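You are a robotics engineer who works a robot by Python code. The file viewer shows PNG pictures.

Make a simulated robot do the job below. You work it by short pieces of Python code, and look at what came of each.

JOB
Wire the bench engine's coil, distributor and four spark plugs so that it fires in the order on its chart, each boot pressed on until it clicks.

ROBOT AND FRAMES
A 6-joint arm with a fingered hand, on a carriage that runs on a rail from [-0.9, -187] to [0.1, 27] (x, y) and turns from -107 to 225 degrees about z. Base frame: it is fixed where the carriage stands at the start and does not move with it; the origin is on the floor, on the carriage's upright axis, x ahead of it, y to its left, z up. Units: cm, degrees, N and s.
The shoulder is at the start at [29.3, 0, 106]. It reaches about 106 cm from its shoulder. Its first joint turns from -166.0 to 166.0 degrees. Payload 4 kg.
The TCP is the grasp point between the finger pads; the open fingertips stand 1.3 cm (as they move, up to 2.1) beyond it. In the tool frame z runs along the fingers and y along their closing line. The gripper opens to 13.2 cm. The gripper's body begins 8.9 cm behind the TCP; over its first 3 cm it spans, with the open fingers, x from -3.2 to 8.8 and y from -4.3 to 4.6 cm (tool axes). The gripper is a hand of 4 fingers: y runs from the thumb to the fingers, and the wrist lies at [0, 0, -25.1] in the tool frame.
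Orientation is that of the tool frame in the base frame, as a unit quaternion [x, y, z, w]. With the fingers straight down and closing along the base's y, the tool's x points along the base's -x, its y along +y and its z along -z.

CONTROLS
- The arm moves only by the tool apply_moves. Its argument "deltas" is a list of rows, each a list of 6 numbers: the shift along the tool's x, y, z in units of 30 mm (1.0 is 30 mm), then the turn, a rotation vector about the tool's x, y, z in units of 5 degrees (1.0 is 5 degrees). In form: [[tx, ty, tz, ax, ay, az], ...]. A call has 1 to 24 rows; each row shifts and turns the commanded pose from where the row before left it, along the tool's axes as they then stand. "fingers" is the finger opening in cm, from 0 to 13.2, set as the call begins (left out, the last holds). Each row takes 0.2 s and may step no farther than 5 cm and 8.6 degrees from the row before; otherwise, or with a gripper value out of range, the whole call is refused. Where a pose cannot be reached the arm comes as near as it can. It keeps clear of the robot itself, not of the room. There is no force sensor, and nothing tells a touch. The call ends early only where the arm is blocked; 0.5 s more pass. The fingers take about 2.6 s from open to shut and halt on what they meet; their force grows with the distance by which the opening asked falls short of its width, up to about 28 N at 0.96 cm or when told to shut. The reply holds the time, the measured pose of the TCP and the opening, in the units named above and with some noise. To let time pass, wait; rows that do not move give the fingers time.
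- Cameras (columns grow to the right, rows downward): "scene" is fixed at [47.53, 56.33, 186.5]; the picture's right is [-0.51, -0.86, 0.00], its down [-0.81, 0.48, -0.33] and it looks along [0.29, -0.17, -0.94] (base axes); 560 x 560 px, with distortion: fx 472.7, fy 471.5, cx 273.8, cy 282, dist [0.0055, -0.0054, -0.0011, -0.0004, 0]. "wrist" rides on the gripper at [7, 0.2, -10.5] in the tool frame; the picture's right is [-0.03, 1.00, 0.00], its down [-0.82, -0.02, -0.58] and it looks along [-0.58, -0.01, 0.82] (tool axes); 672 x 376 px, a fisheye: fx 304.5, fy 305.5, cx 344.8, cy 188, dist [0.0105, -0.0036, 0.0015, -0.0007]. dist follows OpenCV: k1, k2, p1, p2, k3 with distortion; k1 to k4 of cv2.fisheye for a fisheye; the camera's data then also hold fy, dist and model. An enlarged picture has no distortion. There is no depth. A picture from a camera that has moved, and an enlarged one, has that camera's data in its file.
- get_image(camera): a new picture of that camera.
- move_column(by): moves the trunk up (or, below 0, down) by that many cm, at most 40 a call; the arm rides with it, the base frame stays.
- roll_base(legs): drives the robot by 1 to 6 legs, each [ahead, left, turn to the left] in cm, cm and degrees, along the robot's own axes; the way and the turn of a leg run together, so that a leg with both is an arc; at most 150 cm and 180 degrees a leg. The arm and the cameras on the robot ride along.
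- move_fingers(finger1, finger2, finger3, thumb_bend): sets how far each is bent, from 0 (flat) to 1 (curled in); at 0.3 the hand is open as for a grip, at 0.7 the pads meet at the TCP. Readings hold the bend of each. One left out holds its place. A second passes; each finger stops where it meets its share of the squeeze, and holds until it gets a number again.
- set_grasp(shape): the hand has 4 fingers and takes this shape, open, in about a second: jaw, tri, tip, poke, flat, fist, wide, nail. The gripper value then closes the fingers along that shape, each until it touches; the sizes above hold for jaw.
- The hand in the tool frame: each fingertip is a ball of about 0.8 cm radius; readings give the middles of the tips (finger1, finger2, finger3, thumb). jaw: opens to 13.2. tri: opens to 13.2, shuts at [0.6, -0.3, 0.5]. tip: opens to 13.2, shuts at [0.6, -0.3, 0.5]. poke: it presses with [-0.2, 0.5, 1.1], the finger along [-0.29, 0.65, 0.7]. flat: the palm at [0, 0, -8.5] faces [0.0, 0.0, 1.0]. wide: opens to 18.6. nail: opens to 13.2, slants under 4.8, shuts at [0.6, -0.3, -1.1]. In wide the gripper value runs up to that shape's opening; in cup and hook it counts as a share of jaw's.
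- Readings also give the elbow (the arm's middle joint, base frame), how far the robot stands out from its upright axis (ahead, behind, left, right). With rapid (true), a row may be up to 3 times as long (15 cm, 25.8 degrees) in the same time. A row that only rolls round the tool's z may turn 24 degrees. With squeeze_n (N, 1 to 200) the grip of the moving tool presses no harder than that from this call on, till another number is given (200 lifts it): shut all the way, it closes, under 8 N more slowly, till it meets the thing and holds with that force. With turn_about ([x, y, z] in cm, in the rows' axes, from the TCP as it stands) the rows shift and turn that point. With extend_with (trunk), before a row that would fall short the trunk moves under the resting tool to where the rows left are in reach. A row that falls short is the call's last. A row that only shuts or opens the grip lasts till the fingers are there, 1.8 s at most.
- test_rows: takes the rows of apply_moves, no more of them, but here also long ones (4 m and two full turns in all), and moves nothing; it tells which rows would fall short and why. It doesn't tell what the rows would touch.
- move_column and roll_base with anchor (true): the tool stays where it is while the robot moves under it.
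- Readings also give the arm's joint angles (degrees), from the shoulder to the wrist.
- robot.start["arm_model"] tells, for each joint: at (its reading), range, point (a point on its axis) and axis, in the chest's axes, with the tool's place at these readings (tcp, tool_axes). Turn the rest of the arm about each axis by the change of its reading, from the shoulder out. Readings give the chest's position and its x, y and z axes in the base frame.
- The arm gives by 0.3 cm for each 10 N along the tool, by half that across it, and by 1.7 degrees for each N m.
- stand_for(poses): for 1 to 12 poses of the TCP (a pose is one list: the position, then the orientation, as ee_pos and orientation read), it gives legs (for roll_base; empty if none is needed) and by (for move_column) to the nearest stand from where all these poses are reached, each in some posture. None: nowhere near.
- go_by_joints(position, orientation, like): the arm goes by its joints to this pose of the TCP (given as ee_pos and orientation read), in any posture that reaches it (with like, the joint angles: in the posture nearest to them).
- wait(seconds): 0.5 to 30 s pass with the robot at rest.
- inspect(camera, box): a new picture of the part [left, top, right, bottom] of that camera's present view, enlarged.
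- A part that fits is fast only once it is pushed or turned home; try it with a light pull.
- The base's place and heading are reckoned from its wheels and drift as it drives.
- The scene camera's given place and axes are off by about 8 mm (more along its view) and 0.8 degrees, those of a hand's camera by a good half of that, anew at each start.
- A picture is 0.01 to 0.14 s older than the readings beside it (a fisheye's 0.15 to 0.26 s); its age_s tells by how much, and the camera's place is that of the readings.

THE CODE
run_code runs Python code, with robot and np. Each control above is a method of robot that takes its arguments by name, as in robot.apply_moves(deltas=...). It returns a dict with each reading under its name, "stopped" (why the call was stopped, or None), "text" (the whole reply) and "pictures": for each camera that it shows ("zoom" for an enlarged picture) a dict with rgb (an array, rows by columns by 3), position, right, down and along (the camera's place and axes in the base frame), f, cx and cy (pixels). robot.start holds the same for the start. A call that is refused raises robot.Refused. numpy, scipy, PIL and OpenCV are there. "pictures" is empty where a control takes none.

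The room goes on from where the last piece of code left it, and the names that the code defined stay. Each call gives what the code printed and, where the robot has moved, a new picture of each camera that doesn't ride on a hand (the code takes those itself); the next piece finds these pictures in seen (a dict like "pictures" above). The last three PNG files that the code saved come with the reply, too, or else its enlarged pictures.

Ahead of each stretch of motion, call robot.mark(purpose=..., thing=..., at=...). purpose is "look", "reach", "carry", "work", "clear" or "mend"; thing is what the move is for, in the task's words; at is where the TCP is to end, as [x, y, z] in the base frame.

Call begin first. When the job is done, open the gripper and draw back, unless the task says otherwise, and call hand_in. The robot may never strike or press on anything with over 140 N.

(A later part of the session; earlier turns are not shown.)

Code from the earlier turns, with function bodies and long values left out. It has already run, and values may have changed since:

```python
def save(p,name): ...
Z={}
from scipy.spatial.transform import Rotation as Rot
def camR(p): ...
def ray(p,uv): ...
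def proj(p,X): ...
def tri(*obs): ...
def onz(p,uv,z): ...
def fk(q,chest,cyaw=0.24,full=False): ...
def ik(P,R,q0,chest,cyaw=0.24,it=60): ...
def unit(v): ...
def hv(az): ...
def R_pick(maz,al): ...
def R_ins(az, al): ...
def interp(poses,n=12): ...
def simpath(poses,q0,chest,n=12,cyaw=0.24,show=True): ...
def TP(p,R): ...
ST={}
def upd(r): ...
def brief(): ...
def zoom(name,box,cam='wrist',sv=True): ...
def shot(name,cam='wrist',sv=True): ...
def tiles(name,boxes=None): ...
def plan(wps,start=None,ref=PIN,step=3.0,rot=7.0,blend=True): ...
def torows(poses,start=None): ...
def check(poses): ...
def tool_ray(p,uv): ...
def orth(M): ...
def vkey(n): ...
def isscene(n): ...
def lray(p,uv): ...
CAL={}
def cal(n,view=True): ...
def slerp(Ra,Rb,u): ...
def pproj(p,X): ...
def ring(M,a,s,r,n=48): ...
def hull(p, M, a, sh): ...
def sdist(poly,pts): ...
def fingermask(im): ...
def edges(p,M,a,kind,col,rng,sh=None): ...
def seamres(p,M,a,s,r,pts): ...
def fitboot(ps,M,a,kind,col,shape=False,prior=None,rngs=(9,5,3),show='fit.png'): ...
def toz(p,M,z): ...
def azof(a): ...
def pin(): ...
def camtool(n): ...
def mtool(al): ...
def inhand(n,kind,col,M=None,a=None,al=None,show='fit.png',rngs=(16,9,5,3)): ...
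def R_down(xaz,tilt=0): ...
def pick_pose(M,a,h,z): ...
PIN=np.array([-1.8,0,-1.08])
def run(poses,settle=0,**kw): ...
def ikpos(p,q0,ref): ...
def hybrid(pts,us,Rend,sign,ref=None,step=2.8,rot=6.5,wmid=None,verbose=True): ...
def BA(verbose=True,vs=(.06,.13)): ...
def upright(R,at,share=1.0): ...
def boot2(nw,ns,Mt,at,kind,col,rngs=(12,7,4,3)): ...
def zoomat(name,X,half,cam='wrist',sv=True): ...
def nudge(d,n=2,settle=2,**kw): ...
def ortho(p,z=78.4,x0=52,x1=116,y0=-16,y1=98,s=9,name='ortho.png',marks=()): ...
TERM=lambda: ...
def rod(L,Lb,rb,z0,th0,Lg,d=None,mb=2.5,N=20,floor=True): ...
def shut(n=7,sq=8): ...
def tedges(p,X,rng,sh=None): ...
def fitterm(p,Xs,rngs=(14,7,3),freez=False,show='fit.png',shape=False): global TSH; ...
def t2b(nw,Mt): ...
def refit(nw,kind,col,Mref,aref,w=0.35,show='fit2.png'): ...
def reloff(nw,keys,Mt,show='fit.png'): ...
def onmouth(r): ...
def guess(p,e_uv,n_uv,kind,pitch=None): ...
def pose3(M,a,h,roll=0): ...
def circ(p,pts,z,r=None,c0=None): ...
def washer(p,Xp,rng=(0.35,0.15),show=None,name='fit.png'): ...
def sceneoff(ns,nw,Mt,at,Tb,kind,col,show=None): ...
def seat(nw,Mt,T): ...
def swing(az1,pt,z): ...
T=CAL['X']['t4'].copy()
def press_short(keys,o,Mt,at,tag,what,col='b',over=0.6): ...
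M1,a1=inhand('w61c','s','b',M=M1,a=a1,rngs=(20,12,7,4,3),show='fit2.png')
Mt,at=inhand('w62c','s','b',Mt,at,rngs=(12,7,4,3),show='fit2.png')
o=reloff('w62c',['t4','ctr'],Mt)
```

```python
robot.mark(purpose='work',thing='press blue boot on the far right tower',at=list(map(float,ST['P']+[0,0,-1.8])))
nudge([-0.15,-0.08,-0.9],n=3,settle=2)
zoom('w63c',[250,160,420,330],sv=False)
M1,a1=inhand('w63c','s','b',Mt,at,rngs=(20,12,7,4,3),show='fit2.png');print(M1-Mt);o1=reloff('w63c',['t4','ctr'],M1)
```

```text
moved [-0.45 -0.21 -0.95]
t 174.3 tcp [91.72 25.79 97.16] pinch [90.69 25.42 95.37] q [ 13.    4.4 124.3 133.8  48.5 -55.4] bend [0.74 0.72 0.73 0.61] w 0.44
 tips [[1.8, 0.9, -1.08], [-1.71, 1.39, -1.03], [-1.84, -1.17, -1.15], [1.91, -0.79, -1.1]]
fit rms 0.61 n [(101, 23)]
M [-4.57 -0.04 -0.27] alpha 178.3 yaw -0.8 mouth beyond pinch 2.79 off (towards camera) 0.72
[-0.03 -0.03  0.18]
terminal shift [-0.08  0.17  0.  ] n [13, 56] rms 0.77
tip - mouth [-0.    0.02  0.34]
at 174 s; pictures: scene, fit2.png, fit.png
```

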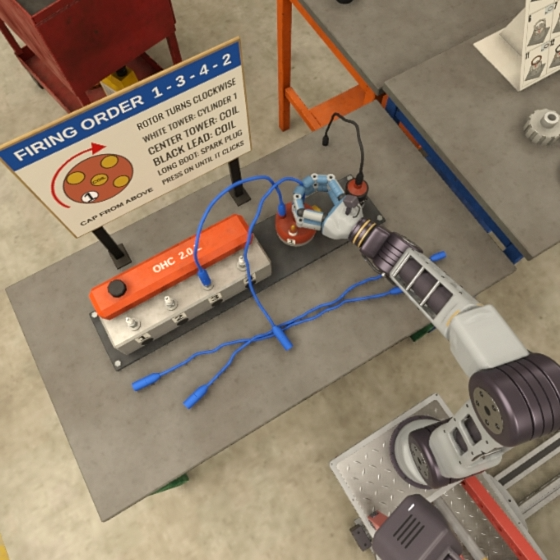

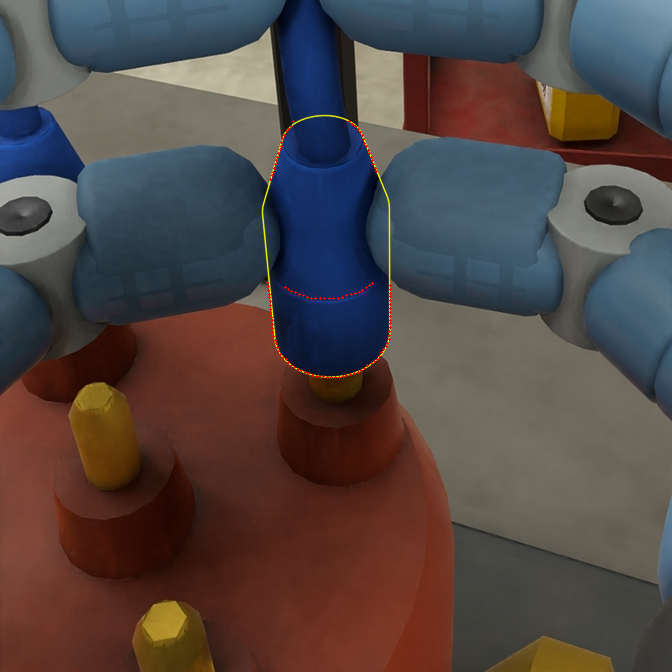

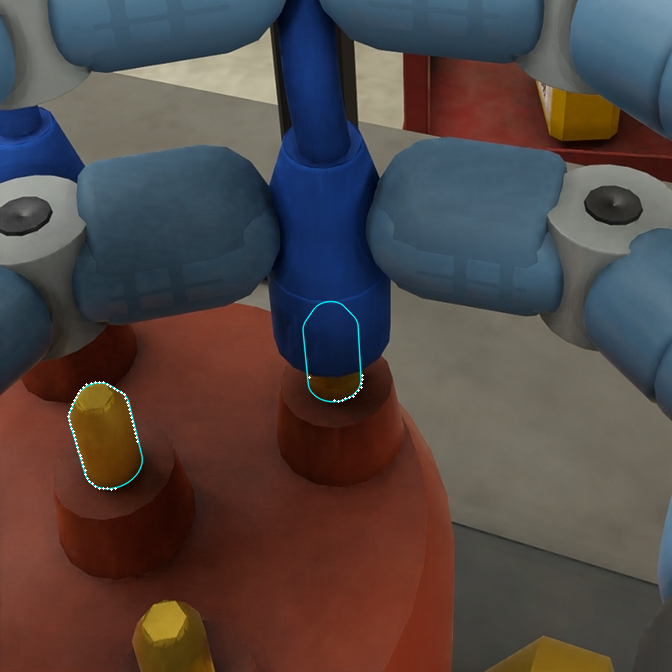

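```python
nudge(hv(20)*0.45+[0,0,-0.75],n=3,settle=2)
zoom('w64c',[250,160,420,330],sv=False)
M1,a1=inhand('w64c','s','b',M1,a1,rngs=(20,12,7,4,3),show='fit2.png');o1=reloff('w64c',['t4','ctr'],M1,None)
```

```text
moved [ 0.57  0.19 -0.46]
t 175.4 tcp [92.29 25.98 96.7 ] pinch [91.25 25.61 94.91] q [ 12.8   5.2 124.2 134.4  48.8 -56.2] bend [0.74 0.72 0.73 0.61] w 0.48
 tips [[1.8, 0.9, -1.08], [-1.71, 1.39, -1.03], [-1.82, -1.22, -1.2], [1.83, -0.78, -1.01]]
fit rms 0.52 n [(99, 25)]
M [-4.5  -0.07 -0.64] alpha -175.5 yaw -1.2 mouth beyond pinch 2.66 off (towards camera) 0.65
terminal shift [-0.08  0.2  -0.  ] n [0, 70] rms 0.66
tip - mouth [0.04 0.05 0.83]
at 176 s; pictures: scene, fit2.png
```

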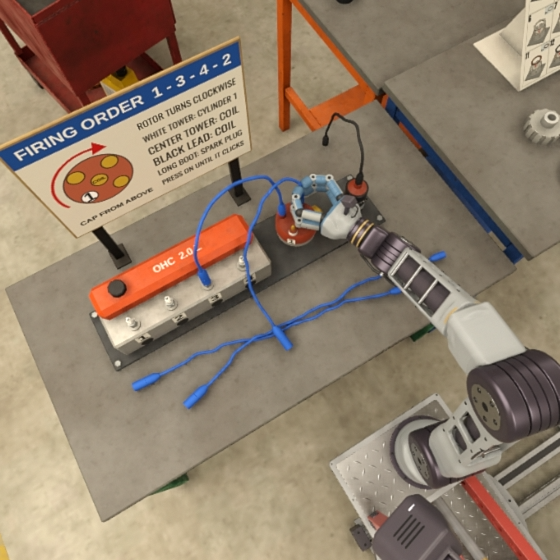

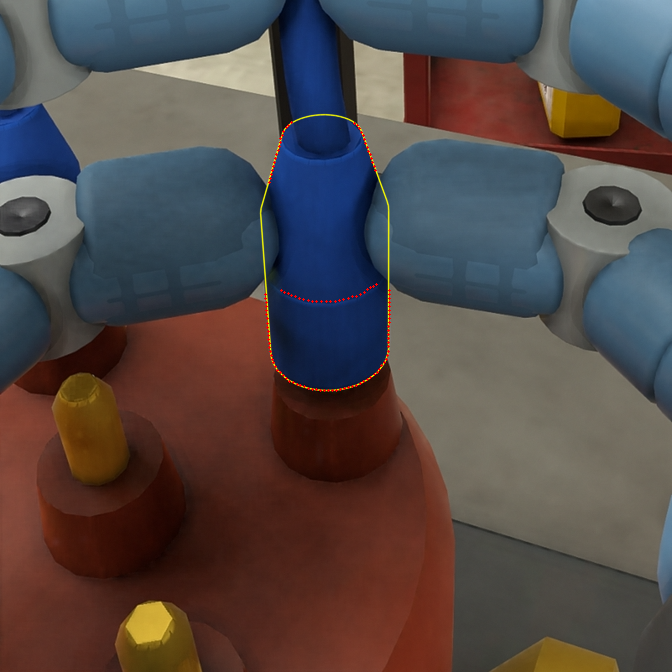

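```python
nudge([-0.05,0,-1.1],n=4,settle=2,fingers=0.0,squeeze_n=10)
zoom('w65c',[250,160,420,330],sv=False)
M2,a2=inhand('w65c','s','b',M1,a1,rngs=(20,12,7,4,3),show='fit2.png');o2=reloff('w65c',['t4','ctr'],M2,None)
zoomat('s65',T+[0,0,0],16,'scene')
```

```text
moved [-0.06  0.01 -0.77]
t 176.9 tcp [92.23 25.99 95.93] pinch [91.2  25.62 94.14] q [ 12.8   5.8 124.9 135.3  49.9 -57.6] bend [0.74 0.72 0.73 0.61] w 0.46
 tips [[1.8, 0.9, -1.08], [-1.71, 1.39, -1.03], [-1.82, -1.22, -1.2], [1.82, -0.79, -1.11]]
fit rms 0.6 n [(101, 25)]
M [-4.4  -0.04 -0.64] alpha -176.0 yaw -0.6 mouth beyond pinch 2.57 off (towards camera) 0.62
terminal shift [-0.07  0.21 -0.  ] n [0, 51] rms 0.77
tip - mouth [0.03 0.03 1.43]
at 177 s; pictures: scene, fit2.png, s65.png
```

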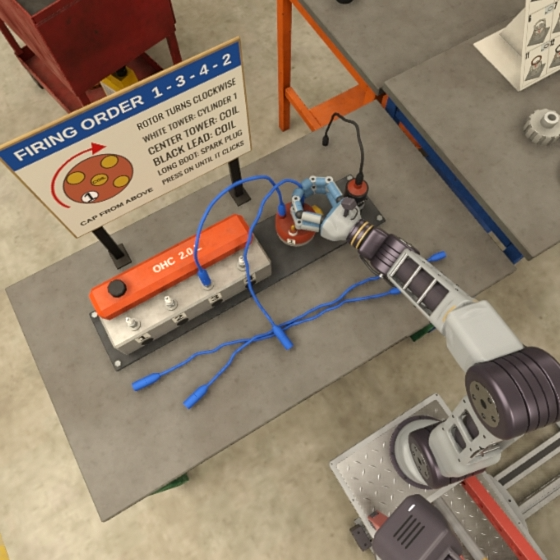

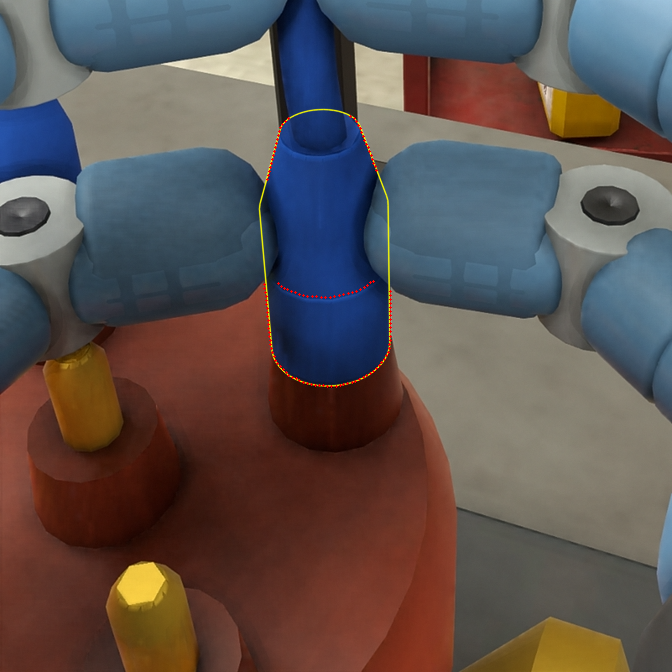

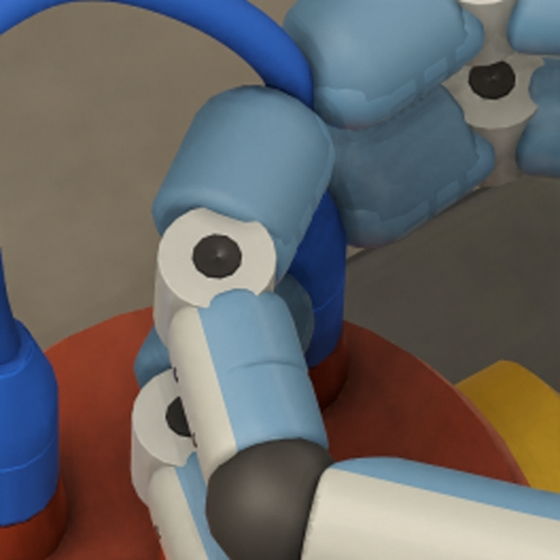

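```python
robot.mark(purpose='work',thing='light pull on the tower boot',at=list(map(float,ST['P']+[0,0,0.4])))
nudge([0,0,1.2],n=4,fingers=0.0,squeeze_n=4)
zoom('w66c',[250,160,420,330],sv=False)
M3,a3=inhand('w66c','s','b',M2,a2,rngs=(20,12,7,4,3),show='fit2.png');o3=reloff('w66c',['t4','ctr'],M3,None)
zoomat('s66',T+[0,0,0],16,'scene');zoom('s66b',[250,300,315,365],'scene')
```

```text
moved [ 0.03 -0.15  0.45]
t 178.6 tcp [92.26 25.84 96.38] pinch [91.21 25.47 94.6 ] q [ 12.7   5.4 124.6 134.6  49.  -56.6] bend [0.74 0.72 0.73 0.61] w 0.53
 tips [[1.8, 0.9, -1.08], [-1.71, 1.39, -1.03], [-1.77, -1.31, -1.23], [1.9, -0.9, -1.0]]
fit rms 0.67 n [(105, 25)]
M [-4.65 -0.05 -0.63] alpha -176.8 yaw -0.3 mouth beyond pinch 2.82 off (towards camera) 0.61
terminal shift [-0.17  0.16 -0.  ] n [0, 70] rms 0.8
tip - mouth [0.02 0.03 1.45]
at 179 s; pictures: scene, fit2.png, s66.png, s66b.png
```

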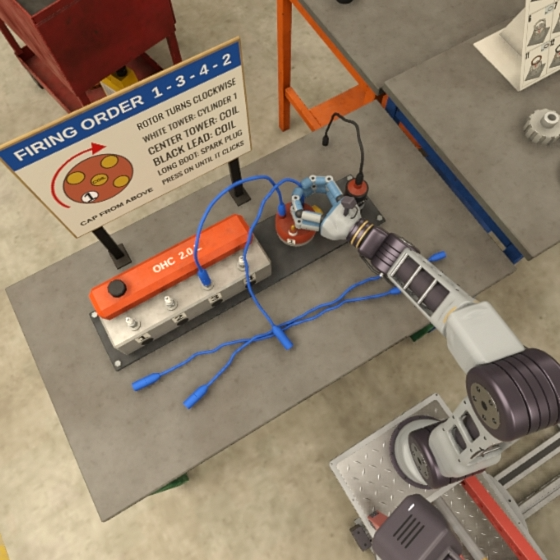

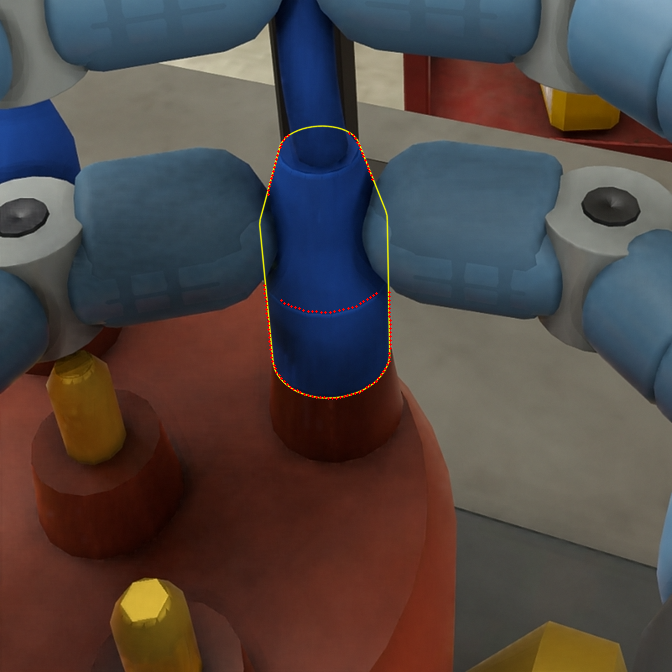

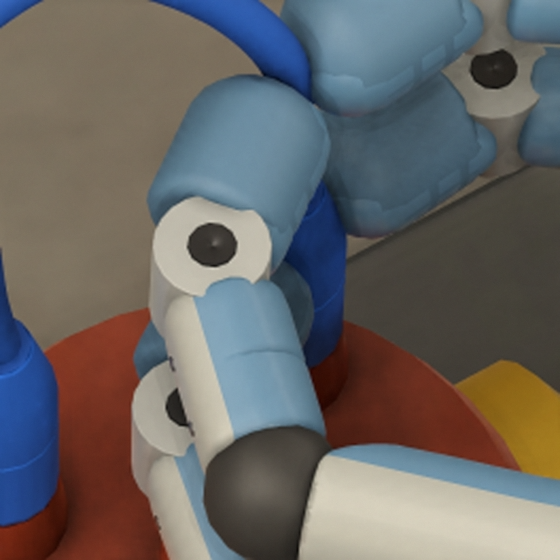

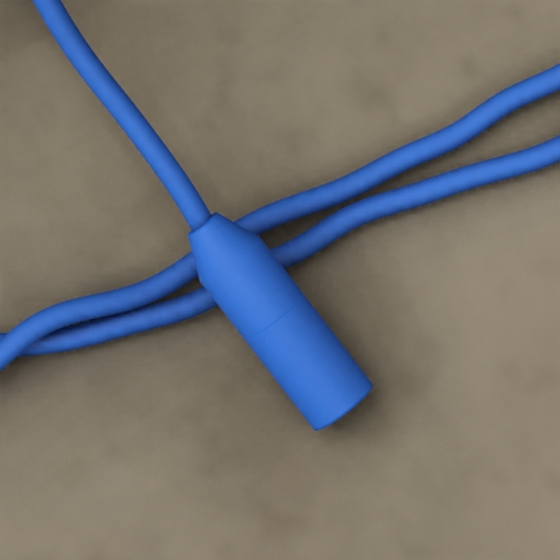

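```python
robot.mark(purpose='clear',thing='blue boot on the far right tower',at=[85,23,100])
upd(robot.apply_moves(deltas=[[0]*6],fingers=2.6,squeeze_n=8));brief()
p0=pin();z0=ST['R'][:,2].copy()
run(plan([(p0+[0,0,0.5]-z0*1.0,R_pick(20,88)),(p0-z0*4+[0,0,1.2],R_pick(20,84)),(p0-z0*9+[0,0,3.5],R_pick(20,72))],ref=PIN,step=2.2,rot=5),settle=1)
zoom('s67',[250,300,315,365],'scene',sv=False);shot('w67')
p=cal('s67');e,a=guess(p,(345,405),(203,224),'l');print(e,a)
Mb,ab=fitboot([p],e,a,'l','b',prior=onmouth(1.0),rngs=(12,8,5,3));print(Mb,ab,'az',azof(-ab),'pitch',np.degrees(np.arcsin(-ab[2])))
```

```text
t 179.7 tcp [92.19 26.13 96.51] pinch [91.16 25.75 94.72] q [ 12.6   5.4 124.5 134.9  49.1 -57.1] bend [0.67 0.67 0.67 0.51] w 2.53
 tips [[1.72, 2.1, -1.1], [-1.8, 2.11, -0.96], [-1.84, -2.1, -1.03], [1.89, -2.17, -1.09]]
rows 5 end [ 19.  -9. 122.  90.  37. -14.] min [ 13.  -9. 122.  90.  37. -57.] max [ 19.   5. 126. 135.  49. -14.] maxstep 12.6 err 0.001
pos err [-0.05 -0.18  0.06] rot err [ 0.24 -0.05 -0.34]
t 181.0 tcp [84.15 23.   99.75] pinch [82.66 22.47 98.37] q [ 19.4  -9.3 122.3  90.6  36.8 -14.4] bend [0.67 0.67 0.67 0.51] w 2.55
 tips [[1.72, 2.1, -1.1], [-1.8, 2.11, -0.96], [-1.84, -2.1, -1.03], [1.89, -2.17, -1.09]]
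[66.82 43.38 78.91] [-0.97 -0.14 -0.21]
fit rms 0.78 n [(160, 29)]
[66.84 43.44 78.98] [-0.94 -0.14 -0.31] az 8.657127097137165 pitch 18.282864826100127
at 181 s; pictures: scene, w67.png, fit.png
```

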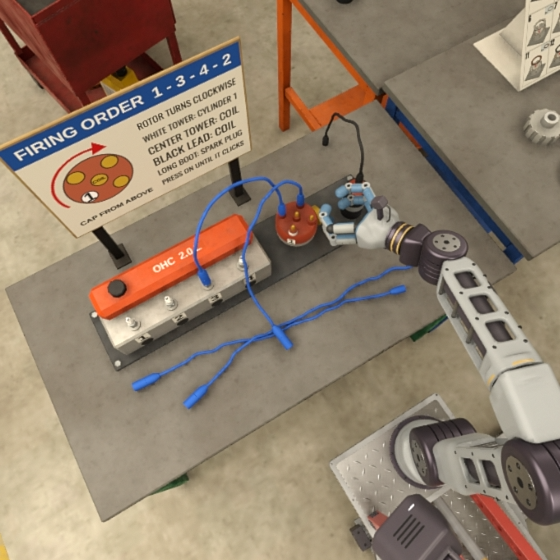

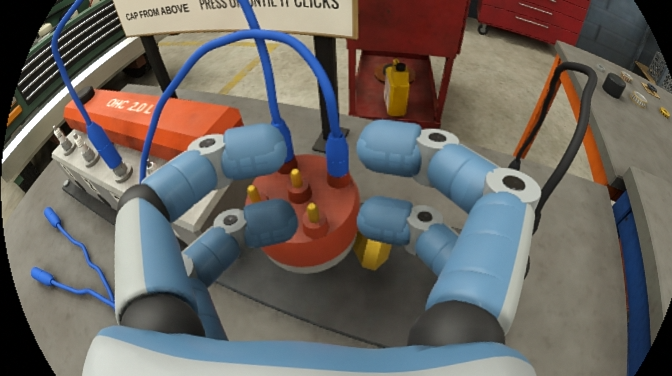

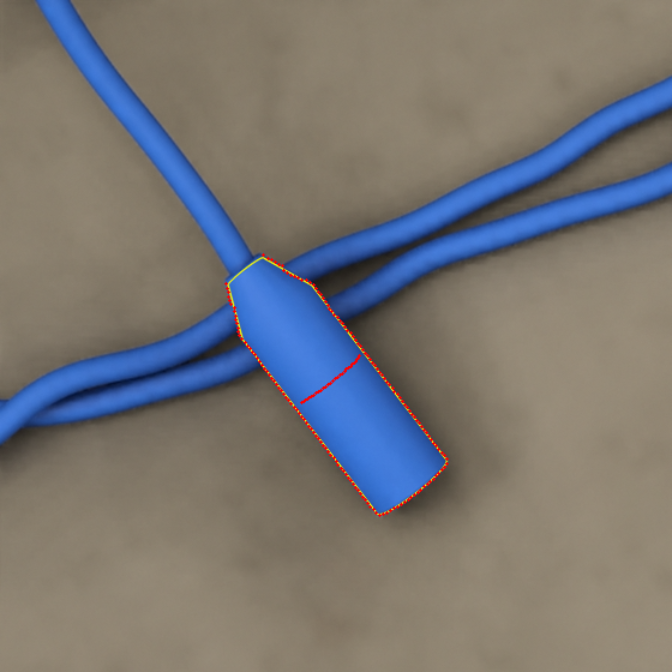

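```python
g,Rg=pose3(Mb,ab,3.8);hov=g-Rg[:,2]*3.6
robot.mark(purpose='reach',thing='blue lead for cylinder 4, long boot',at=list(map(float,g-Rg@PIN)))
pp=hybrid([[73,29,96],[68.5,41,89],hov],[0.4,0.9,1],Rg,+1,step=2.8,rot=8)
run(pp,settle=2,fingers=3.4)
shot('w68');zoom('w68c',[240,90,430,280],sv=False)
p=cal('w68c');M3,a3=fitboot([p],Mb,ab,'l','b',rngs=(22,12,7,4,3));print(M3,a3,'az',azof(-a3),'pitch',np.degrees(np.arcsin(-a3[2])))
ps=cal('s67')
for s in (0,6.07):print(tri((p,pproj(p,M3-a3*s)[0]),(ps,pproj(ps,Mb-ab*s)[0])))
```

```text
[79.3 24.7 97.5] wrist [ 60.  16. 109.] z [ 0.84  0.36 -0.4 ] x [0.41 0.06 0.91] [ 19. -13. 123.  77.  39.   3.]
   [74.3 28.1 96.3] wrist [ 58.  19. 111.] z [ 0.74  0.38 -0.56] x [0.59 0.03 0.81] [ 14. -18. 124.  56.  41.  30.]
   [71.6 32.7 93.8] wrist [ 59.  24. 112.] z [ 0.59  0.37 -0.72] x [0.76 0.05 0.65] [  4. -17. 122.  36.  44.  56.]
   [69.7 37.7 90.9] wrist [ 60.  31. 112.] z [ 0.45  0.28 -0.85] x [0.87 0.09 0.49] [-10. -14. 119.  16.  46.  82.]
   [68.9 42.5 86.1] wrist [ 62.  40. 109.] z [ 0.35  0.11 -0.93] x [0.92 0.13 0.36] [-24.  -8. 118.  -3.  48. 107.]
   [69.3 43.8 83.6] wrist [ 64.  43. 107.] z [ 0.31  0.05 -0.95] x [0.94 0.14 0.31] [-27.  -4. 117.  -7.  49. 112.]
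rows 15 end [-27.  -4. 117.  -7.  49. 112.] min [-27. -19. 117.  -7.  37. -14.] max [ 19.  -4. 124.  91.  49. 112.] maxstep 9.4 err 0.001
pos err [ 0.22 -0.03 -0.06] rot err [-0.25 -0.09  0.13]
t 184.5 tcp [71.53 44.09 83.07] pinch [69.51 43.78 83.53] q [-26.8  -3.2 117.   -7.9  49.  112.5] bend [0.64 0.64 0.64 0.48] w 3.14
 tips [[1.78, 2.5, -1.16], [-1.79, 2.44, -1.0], [-1.77, -2.55, -1.1], [1.89, -2.41, -1.14]]
fit rms 0.37 n [(151, 23)]
[66.83 43.43 79.03] [-0.93 -0.14 -0.33] az 8.46694028274446 pitch 19.162395524103932
(array([66.83, 43.44, 79.02]), array([0.01, 0.01]))
(array([72.5 , 44.3 , 80.99]), array([0.02, 0.02]))
at 185 s; pictures: scene, w68.png, fit.png
```

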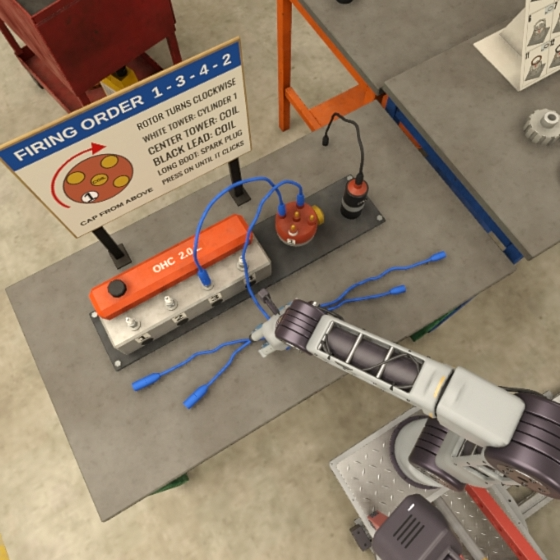

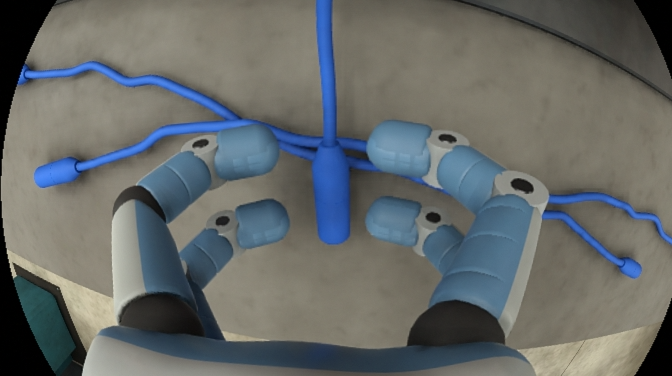

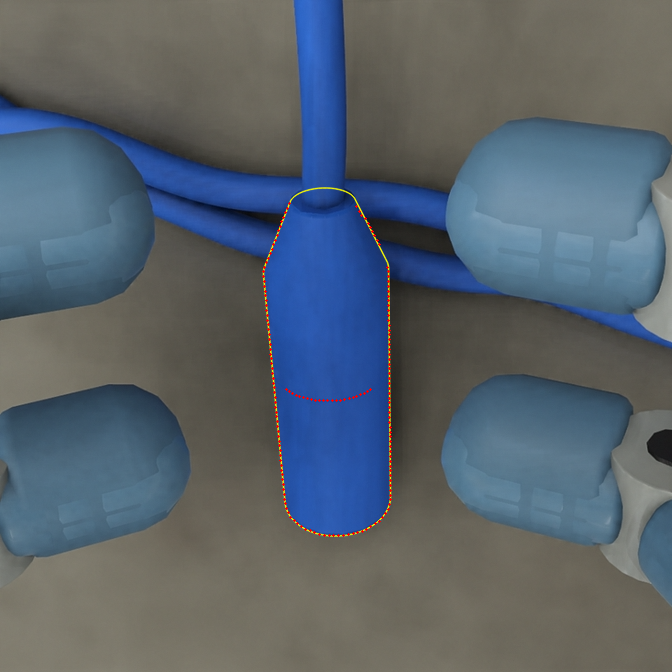

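```python
g,Rg=pose3(M3,a3,3.8);Rg=R_pick(azof(-a3),20);g=g+Rg[:,2]*0.12
run(plan([(g-Rg[:,2]*1.2,Rg),(g,Rg)],ref=PIN,step=1.2,rot=4),settle=1)
zoom('w69c',[240,120,430,310],sv=False)
Mt,at=inhand('w69c','l','b',M=ST['R'].T@(M3-ST['P']),a=ST['R'].T@a3,rngs=(14,9,5,3),show=None)
shut(6)
zoom('w70c',[240,120,430,310],sv=False)
Mp,ap=inhand('w70c','l','b',Mt,at,rngs=(14,9,5,3))
T=CAL['X']['p4'].copy();p0=pin();Rc=R_pick(5,92)
pp=hybrid([p0+[0.2,0,3],[72,44,91],[78,44,97.5],T+[-1.2,-0.1,6.4]],[0.04,0.35,0.75,1],Rc,-1,step=2.4,rot=7);check(pp)
```

```text
rows 3 end [-27.  -1. 121.  -9.  42. 114.] min [-27.  -3. 117.  -9.  42. 112.] max [-27.  -1. 121.  -8.  49. 114.] maxstep 2.8 err 0.0
pos err [-0.03  0.27 -0.03] rot err [ 0.01  0.38 -0.08]
t 185.5 tcp [72.43 44.54 79.73] pinch [70.39 44.24 80.14] q [-26.7  -1.1 120.5  -9.1  42.2 114.3] bend [0.64 0.64 0.64 0.48] w 3.14
 tips [[1.78, 2.5, -1.16], [-1.79, 2.44, -1.0], [-1.77, -2.55, -1.1], [1.89, -2.41, -1.14]]
fit rms 0.35 n [(156, 23)]
M [-5.52  0.09 -0.73] alpha -179.2 yaw 0.0 mouth beyond pinch 3.71 off (towards camera) 0.40
t 188.3 tcp [72.42 44.55 79.74] pinch [70.38 44.25 80.15] q [-26.7  -1.2 120.6  -9.1  42.2 114.4] bend [0.76 0.72 0.72 0.6 ] w 0.65
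 tips [[1.72, 0.54, -1.05], [-1.77, 1.39, -1.22], [-1.81, -1.46, -1.18], [1.94, -0.94, -1.23]]
fit rms 0.92 n [(50, 2)]
M [-5.85  0.01 -1.42] alpha -161.5 yaw 2.5 mouth beyond pinch 3.95 off (towards camera) 0.96
   [70.8 44.2 84.3] wrist [ 61.  40. 106.] z [ 0.48  0.17 -0.86] x [0.86 0.11 0.5 ] [-25.  -8. 123.  -5.  34. 110.]
   [71.8 44.  89.8] wrist [ 56.  37. 106.] z [ 0.7   0.31 -0.64] x [0.66 0.04 0.75] [-22. -16. 130.   3.  16.  99.]
   [75.3 44.  94.6] wrist [ 55.  36. 104.] z [ 0.88  0.33 -0.34] x [ 0.38 -0.04  0.93] [-22. -18. 134.  14.  -6.  86.]
   [80.9 43.8 97.8] wrist [ 58.  39. 102.] z [ 0.97  0.21 -0.08] x [ 0.1  -0.05  0.99] [-24. -10. 133.  25. -30.  73.]
   [85.7 43.5 98.4] wrist [62. 41. 99.] z [1.   0.09 0.03] x [-0.03 -0.    1.  ] [-26.  -2. 129.  32. -43.  65.]
rows 13 end [-26.  -2. 129.  32. -43.  65.] min [-27. -18. 121.  -9. -43.  65.] max [-22.  -1. 134.  32.  42. 114.] maxstep 8.3 err 0.001
at 188 s; pictures: scene, fit.png
```

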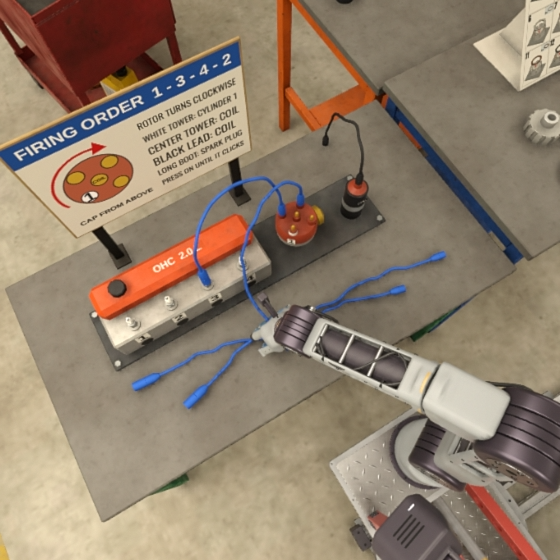

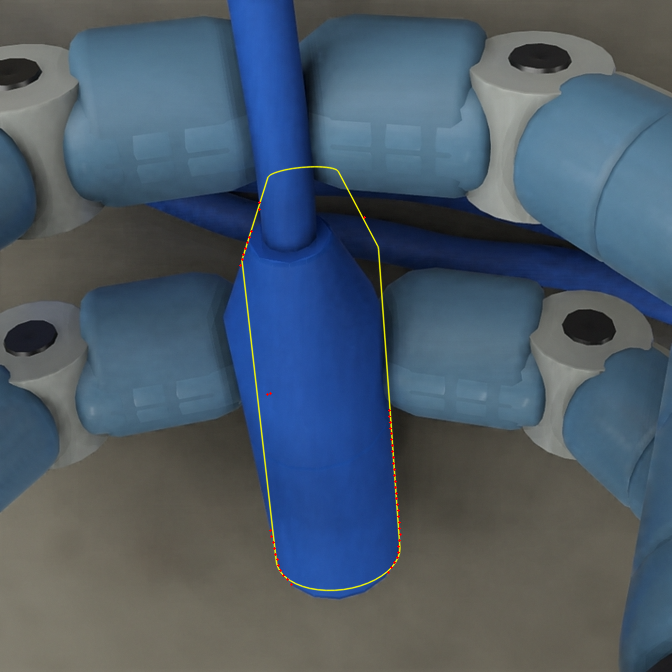

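```python
zoom('w70c',[240,120,430,310],sv=False)
pt=camtool('w70c');M0=ray(pt,(336,555));M0=M0[0]+M0[1]*np.linalg.norm(np.array([-5.55,0,-1.2])-M0[0]);n0=ray(pt,(291,232));n0=n0[0]+n0[1]*np.linalg.norm(np.array([0.5,0,-1.8])-n0[0])
Mp,ap=inhand('w70c','l','b',M0,M0-n0,rngs=(14,9,5,3))
save(Z['w69c'],'w69c.png');zoom('s70',[245,310,300,365],'scene')
```

```text
fit rms 0.57 n [(114, 13)]
M [-5.62  0.02 -1.42] alpha 176.4 yaw 2.6 mouth beyond pinch 3.79 off (towards camera) -0.58
at 188 s; pictures: fit.png, w69c.png, s70.png
```

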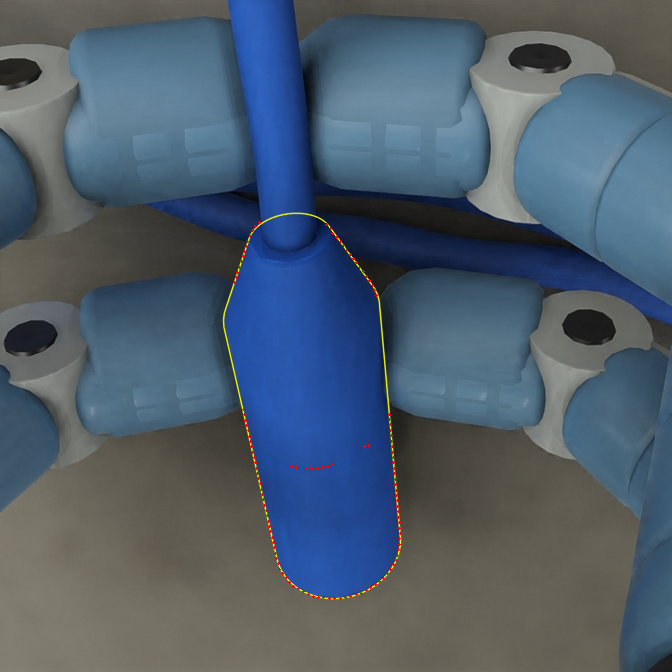

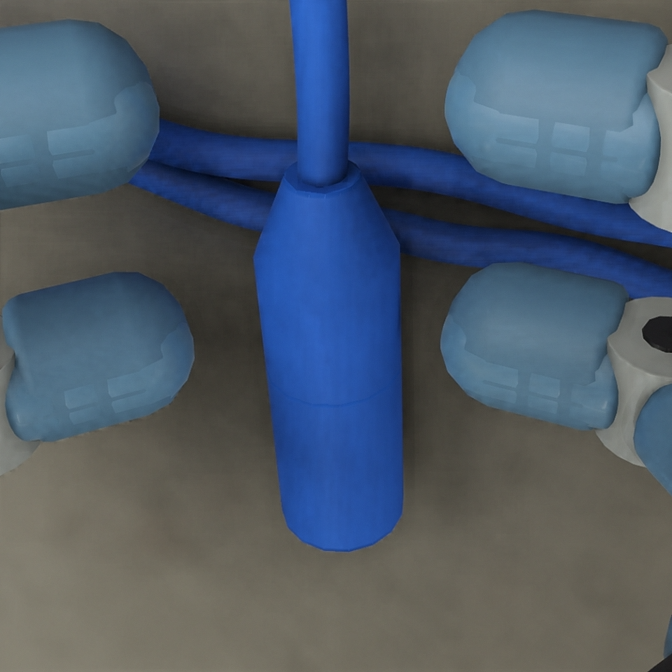

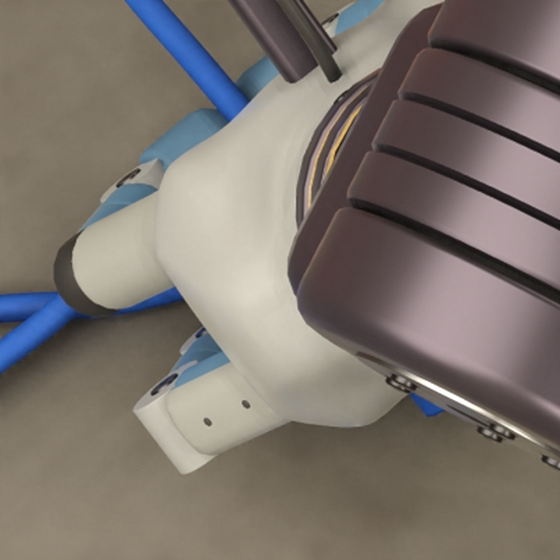

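```python
robot.mark(purpose='mend',thing='long boot gripped too deep',at=list(map(float,ST['P']-ST['R'][:,2]*0.4)))
upd(robot.apply_moves(deltas=[[0]*6]*2,fingers=3.0));brief()
zoom('w71c',[240,120,430,310],sv=False)
M4,a4=inhand('w71c','l','b',M=ST['R'].T@(M3-ST['P']),a=ST['R'].T@a3,rngs=(24,14,9,5,3))
print('axis at A, B:',M4-a4*((M4[0]+1.8)/a4[0]),M4-a4*((M4[0]-1.8)/a4[0]))
```

```text
t 189.7 tcp [72.42 44.55 79.75] pinch [70.38 44.25 80.16] q [-26.7  -1.2 120.6  -9.1  42.2 114.3] bend [0.66 0.66 0.66 0.5 ] w 2.93
 tips [[1.84, 2.28, -1.19], [-1.79, 2.3, -1.16], [-1.76, -2.29, -1.13], [1.85, -2.3, -1.07]]
fit rms 0.41 n [(156, 13)]
M [-5.53  0.07 -1.15] alpha 176.9 yaw 1.7 mouth beyond pinch 3.72 off (towards camera) -0.27
axis at A, B: [-1.8  -0.05 -1.35] [ 1.8  -0.15 -1.54]
at 190 s; pictures: scene, fit.png
```

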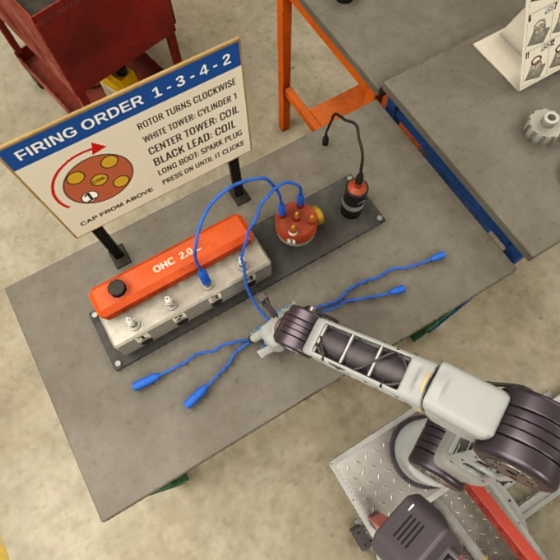

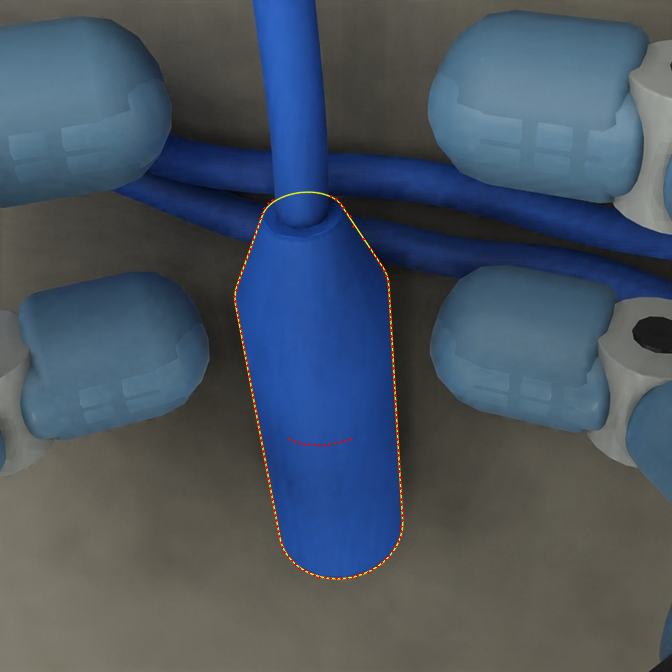

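```python
Rn=ST['R']@Rot.from_euler('y',4.3,degrees=True).as_matrix();print(Rn[:,0],ST['R'][:,0])
run(plan([(pin()-ST['R'][:,2]*0.28-ST['R'][:,1]*0.0,Rn)],ref=PIN,step=1,rot=3),settle=2)
Mw_=t2b('w71c',M4);zoom('w72c',[240,120,430,310],sv=False)
M5,a5=inhand('w72c','l','b',M=ST['R'].T@(Mw_-ST['P']),a=[-1,0.03,0],rngs=(20,14,9,5,3),show='fit2.png')
A_,B_=M5-a5*((M5[0]+1.8)/a5[0]),M5-a5*((M5[0]-1.8)/a5[0]);print('axis at A, B:',A_,B_)
if -1.25<A_[2]<-0.8 and -1.25<B_[2]<-0.65:
    shut(6);zoom('w73c',[240,120,430,310],sv=False);Mp,ap=inhand('w73c','l','b',M5,a5,rngs=(20,14,9,5,3))
```

```text
[0.9  0.13 0.41] [0.93 0.14 0.34]
rows 2 end [-28.  -3. 123. -12.  38. 118.] min [-28.  -3. 121. -12.  38. 114.] max [-27.  -1. 123.  -9.  42. 118.] maxstep 2.2 err 0.0
pos err [-0.03 -0.11  0.01] rot err [ 0.05 -0.02 -0.04]
t 190.6 tcp [72.32 44.43 80.18] pinch [70.26 44.13 80.44] q [-27.6  -3.2 123.3 -12.5  37.7 117.9] bend [0.66 0.66 0.66 0.5 ] w 2.93
 tips [[1.84, 2.28, -1.19], [-1.79, 2.3, -1.16], [-1.76, -2.29, -1.13], [1.85, -2.3, -1.07]]
fit rms 0.4 n [(159, 14)]
M [-5.53  0.1  -1.2 ] alpha -179.0 yaw 1.7 mouth beyond pinch 3.73 off (towards camera) -0.05
axis at A, B: [-1.8  -0.01 -1.13] [ 1.8  -0.12 -1.06]
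t 193.0 tcp [72.32 44.42 80.18] pinch [70.26 44.12 80.44] q [-27.6  -3.2 123.3 -12.5  37.8 117.9] bend [0.74 0.71 0.71 0.6 ] w 0.68
 tips [[1.75, 0.82, -1.08], [-1.84, 1.5, -1.12], [-1.83, -1.49, -1.19], [1.88, -0.99, -1.02]]
fit rms 0.45 n [(116, 16)]
M [-5.51  0.15 -1.2 ] alpha -177.6 yaw 3.4 mouth beyond pinch 3.71 off (towards camera) 0.03
at 193 s; pictures: scene, fit2.png, fit.png
```

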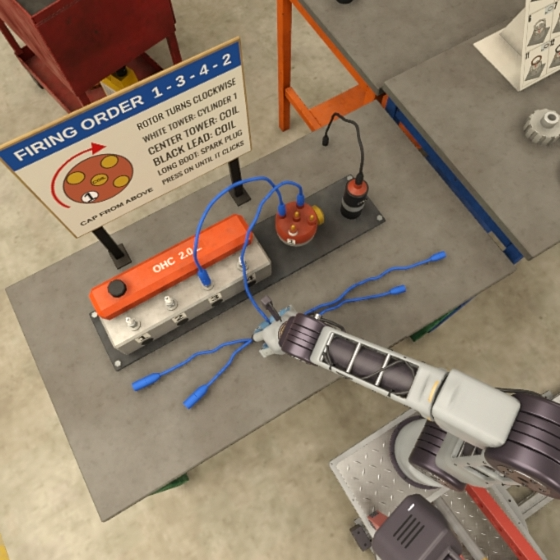

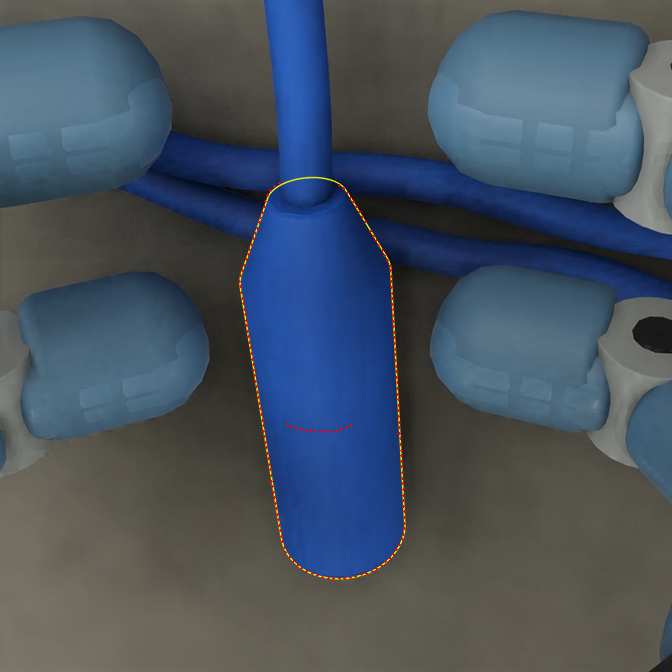

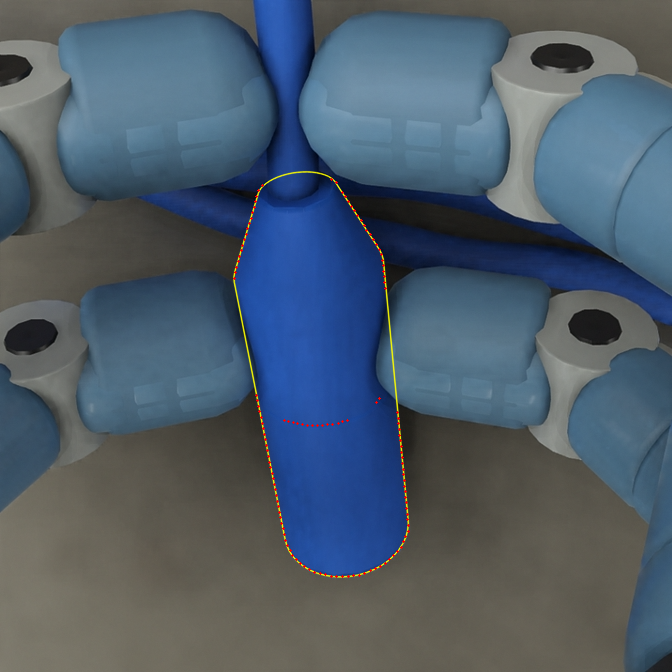

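```python
import inspect as _i
brief()
print(pin(), Mp, ap)
```

```text
t 193.0 tcp [72.32 44.42 80.18] pinch [70.26 44.12 80.44] q [-27.6  -3.2 123.3 -12.5  37.8 117.9] bend [0.74 0.71 0.71 0.6 ] w 0.68
 tips [[1.75, 0.82, -1.08], [-1.84, 1.5, -1.12], [-1.83, -1.49, -1.19], [1.88, -0.99, -1.02]]
[70.26 44.12 80.44] [-5.51  0.15 -1.2 ] [-1.    0.06 -0.04]
at 193 s; pictures: none, as the robot has not moved
```

```python
T=CAL['X']['p4']; p0=pin()
pp=hybrid([p0+[0.2,0,3],[72,44,91],[78,44,97.5],T+[-1.2,-0.1,6.4]],[0.04,0.35,0.75,1],R_pick(5,92),-1,step=2.4,rot=7)
robot.mark(purpose='carry',thing="long boot of the lead from tower 4 to spark plug 4",at=list(map(float,pp[-1][0])))
run(pp,settle=2)
zoom('p4a',[240,160,430,350],sv=False)
Mt,at=inhand('p4a','l','b',Mp,ap)
Tw=washer(cal('p4a'),T,show=True,name='fit2.png')
print('mouth',t2b('p4a',Mt),'axis',ST['R']@at,'tip-mouth',Tw-t2b('p4a',Mt))
shot('w')
```

```text
[70.8 44.1 84.9] wrist [ 59.  40. 106.] z [ 0.54  0.18 -0.82] x [0.82 0.1  0.57] [-25. -10. 126.  -8.  30. 112.]
   [72.2 44.  90.6] wrist [ 55.  36. 106.] z [ 0.76  0.32 -0.57] x [0.59 0.01 0.8 ] [-22. -18. 132.   3.  10. 100.]
   [76.5 44.  95.8] wrist [ 55.  36. 103.] z [ 0.92  0.31 -0.24] x [ 0.27 -0.06  0.96] [-23. -17. 135.  16. -15.  84.]
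   [83.3 43.7 98.1] wrist [ 60.  40. 100.] z [ 0.99  0.15 -0.02] x [ 0.03 -0.03  1.  ] [-25.  -6. 131.  28. -37.  69.]
   [85.7 43.5 98.4] wrist [62. 41. 99.] z [1.   0.09 0.03] x [-0.03 -0.    1.  ] [-26.  -2. 129.  32. -43.  65.]
rows 12 end [-26.  -2. 129.  32. -43.  65.] min [-28. -18. 123. -12. -43.  65.] max [-22.  -2. 135.  32.  38. 118.] maxstep 9.0 err 0.001
pos err [-0.04  0.05  0.11] rot err [ 0.16 -0.1  -0.05]
t 195.9 tcp [ 86.69  43.67 100.32] pinch [85.68 43.59 98.48] q [-26.   -2.2 128.5  31.9 -43.2  64.9] bend [0.74 0.71 0.71 0.6 ] w 0.67
 tips [[1.75, 0.82, -1.08], [-1.84, 1.5, -1.12], [-1.83, -1.49, -1.19], [1.88, -0.99, -1.02]]
fit rms 0.36 n [(123, 24)]
M [-5.55  0.13 -1.11] alpha -177.3 yaw 3.3 mouth beyond pinch 3.75 off (towards camera) 0.15
washer [87.21 43.69 87.35] n 50
mouth [85.87 43.4  94.68] axis [-0.   -0.05 -1.  ] tip-mouth [ 1.34  0.28 -2.68]
at 196 s; pictures: scene, fit.png, fit2.png, w.png
```

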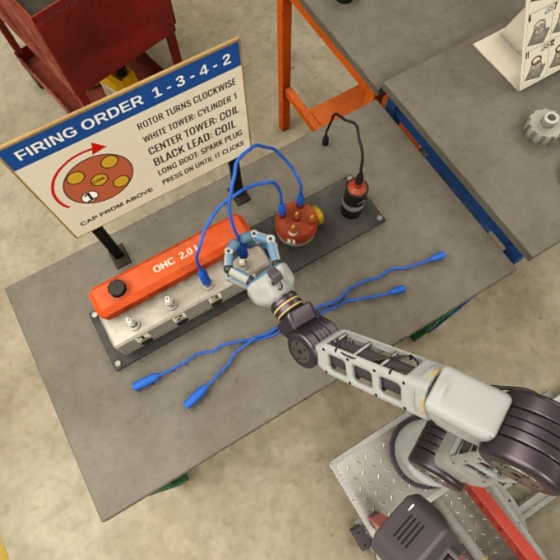

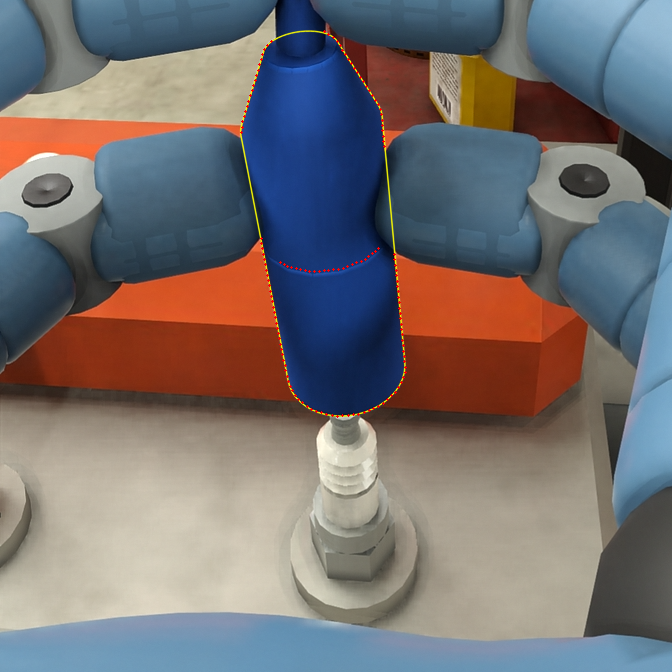

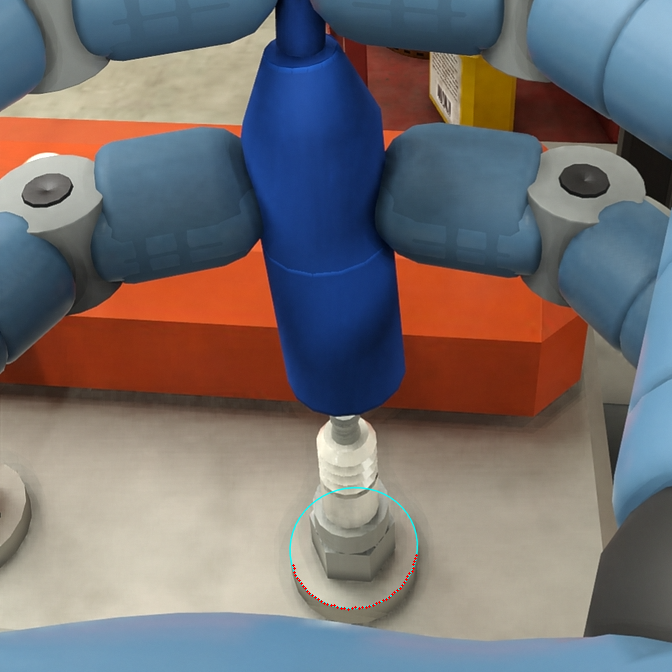

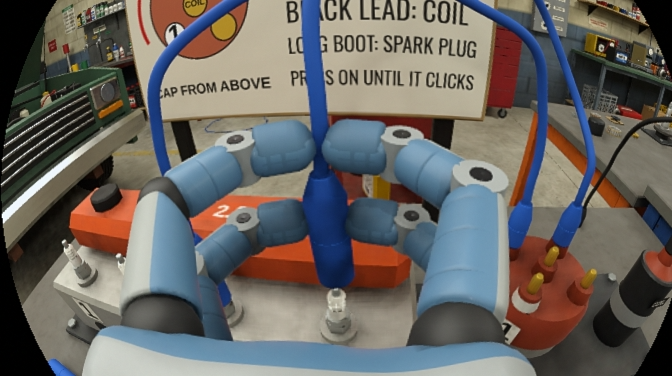

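```python
o=Tw-t2b('p4a',Mt)
Rn=upright(ST['R'],at)
M0=ST['P']+ST['R']@Mt
pp=plan([(M0+[o[0]-0.1,o[1],o[2]+0.5],Rn)],ref=Mt,step=1.0,rot=3)
run(pp,settle=2)
zoom('p4b',[240,160,430,350],sv=False)
Mt,at=inhand('p4b','l','b',Mt,at,show=None)
Tw=washer(cal('p4b'),T,show=True,name='fit2.png')
print('mouth',t2b('p4b',Mt),'axis',ST['R']@at,'tip-mouth',Tw-t2b('p4b',Mt))
zoomat('p4s',T+[0,0,2],32,'scene')
```

```text
rows 3 end [-25.   1. 129.  29. -47.  72.] min [-26.  -2. 128.  29. -47.  65.] max [-25.   1. 129.  32. -43.  72.] maxstep 2.3 err 0.0
pos err [-0.   -0.2  -0.13] rot err [-0.28 -0.1   0.13]
t 197.0 tcp [87.9  43.45 98.01] pinch [86.9  43.46 96.16] q [-25.    1.3 129.2  28.4 -47.1  71.8] bend [0.74 0.71 0.71 0.6 ] w 0.67
 tips [[1.75, 0.82, -1.08], [-1.84, 1.5, -1.12], [-1.83, -1.49, -1.19], [1.88, -0.99, -1.02]]
fit rms 0.36 n [(123, 24)]
M [-5.55  0.13 -1.11] alpha -177.3 yaw 3.3 mouth beyond pinch 3.75 off (towards camera) 0.15
washer [87.01 43.8  87.35] n 34
mouth [87.11 43.65 92.41] axis [ 0.   -0.01 -1.  ] tip-mouth [-0.1   0.15 -0.41]
at 197 s; pictures: scene, fit2.png, p4s.png
```

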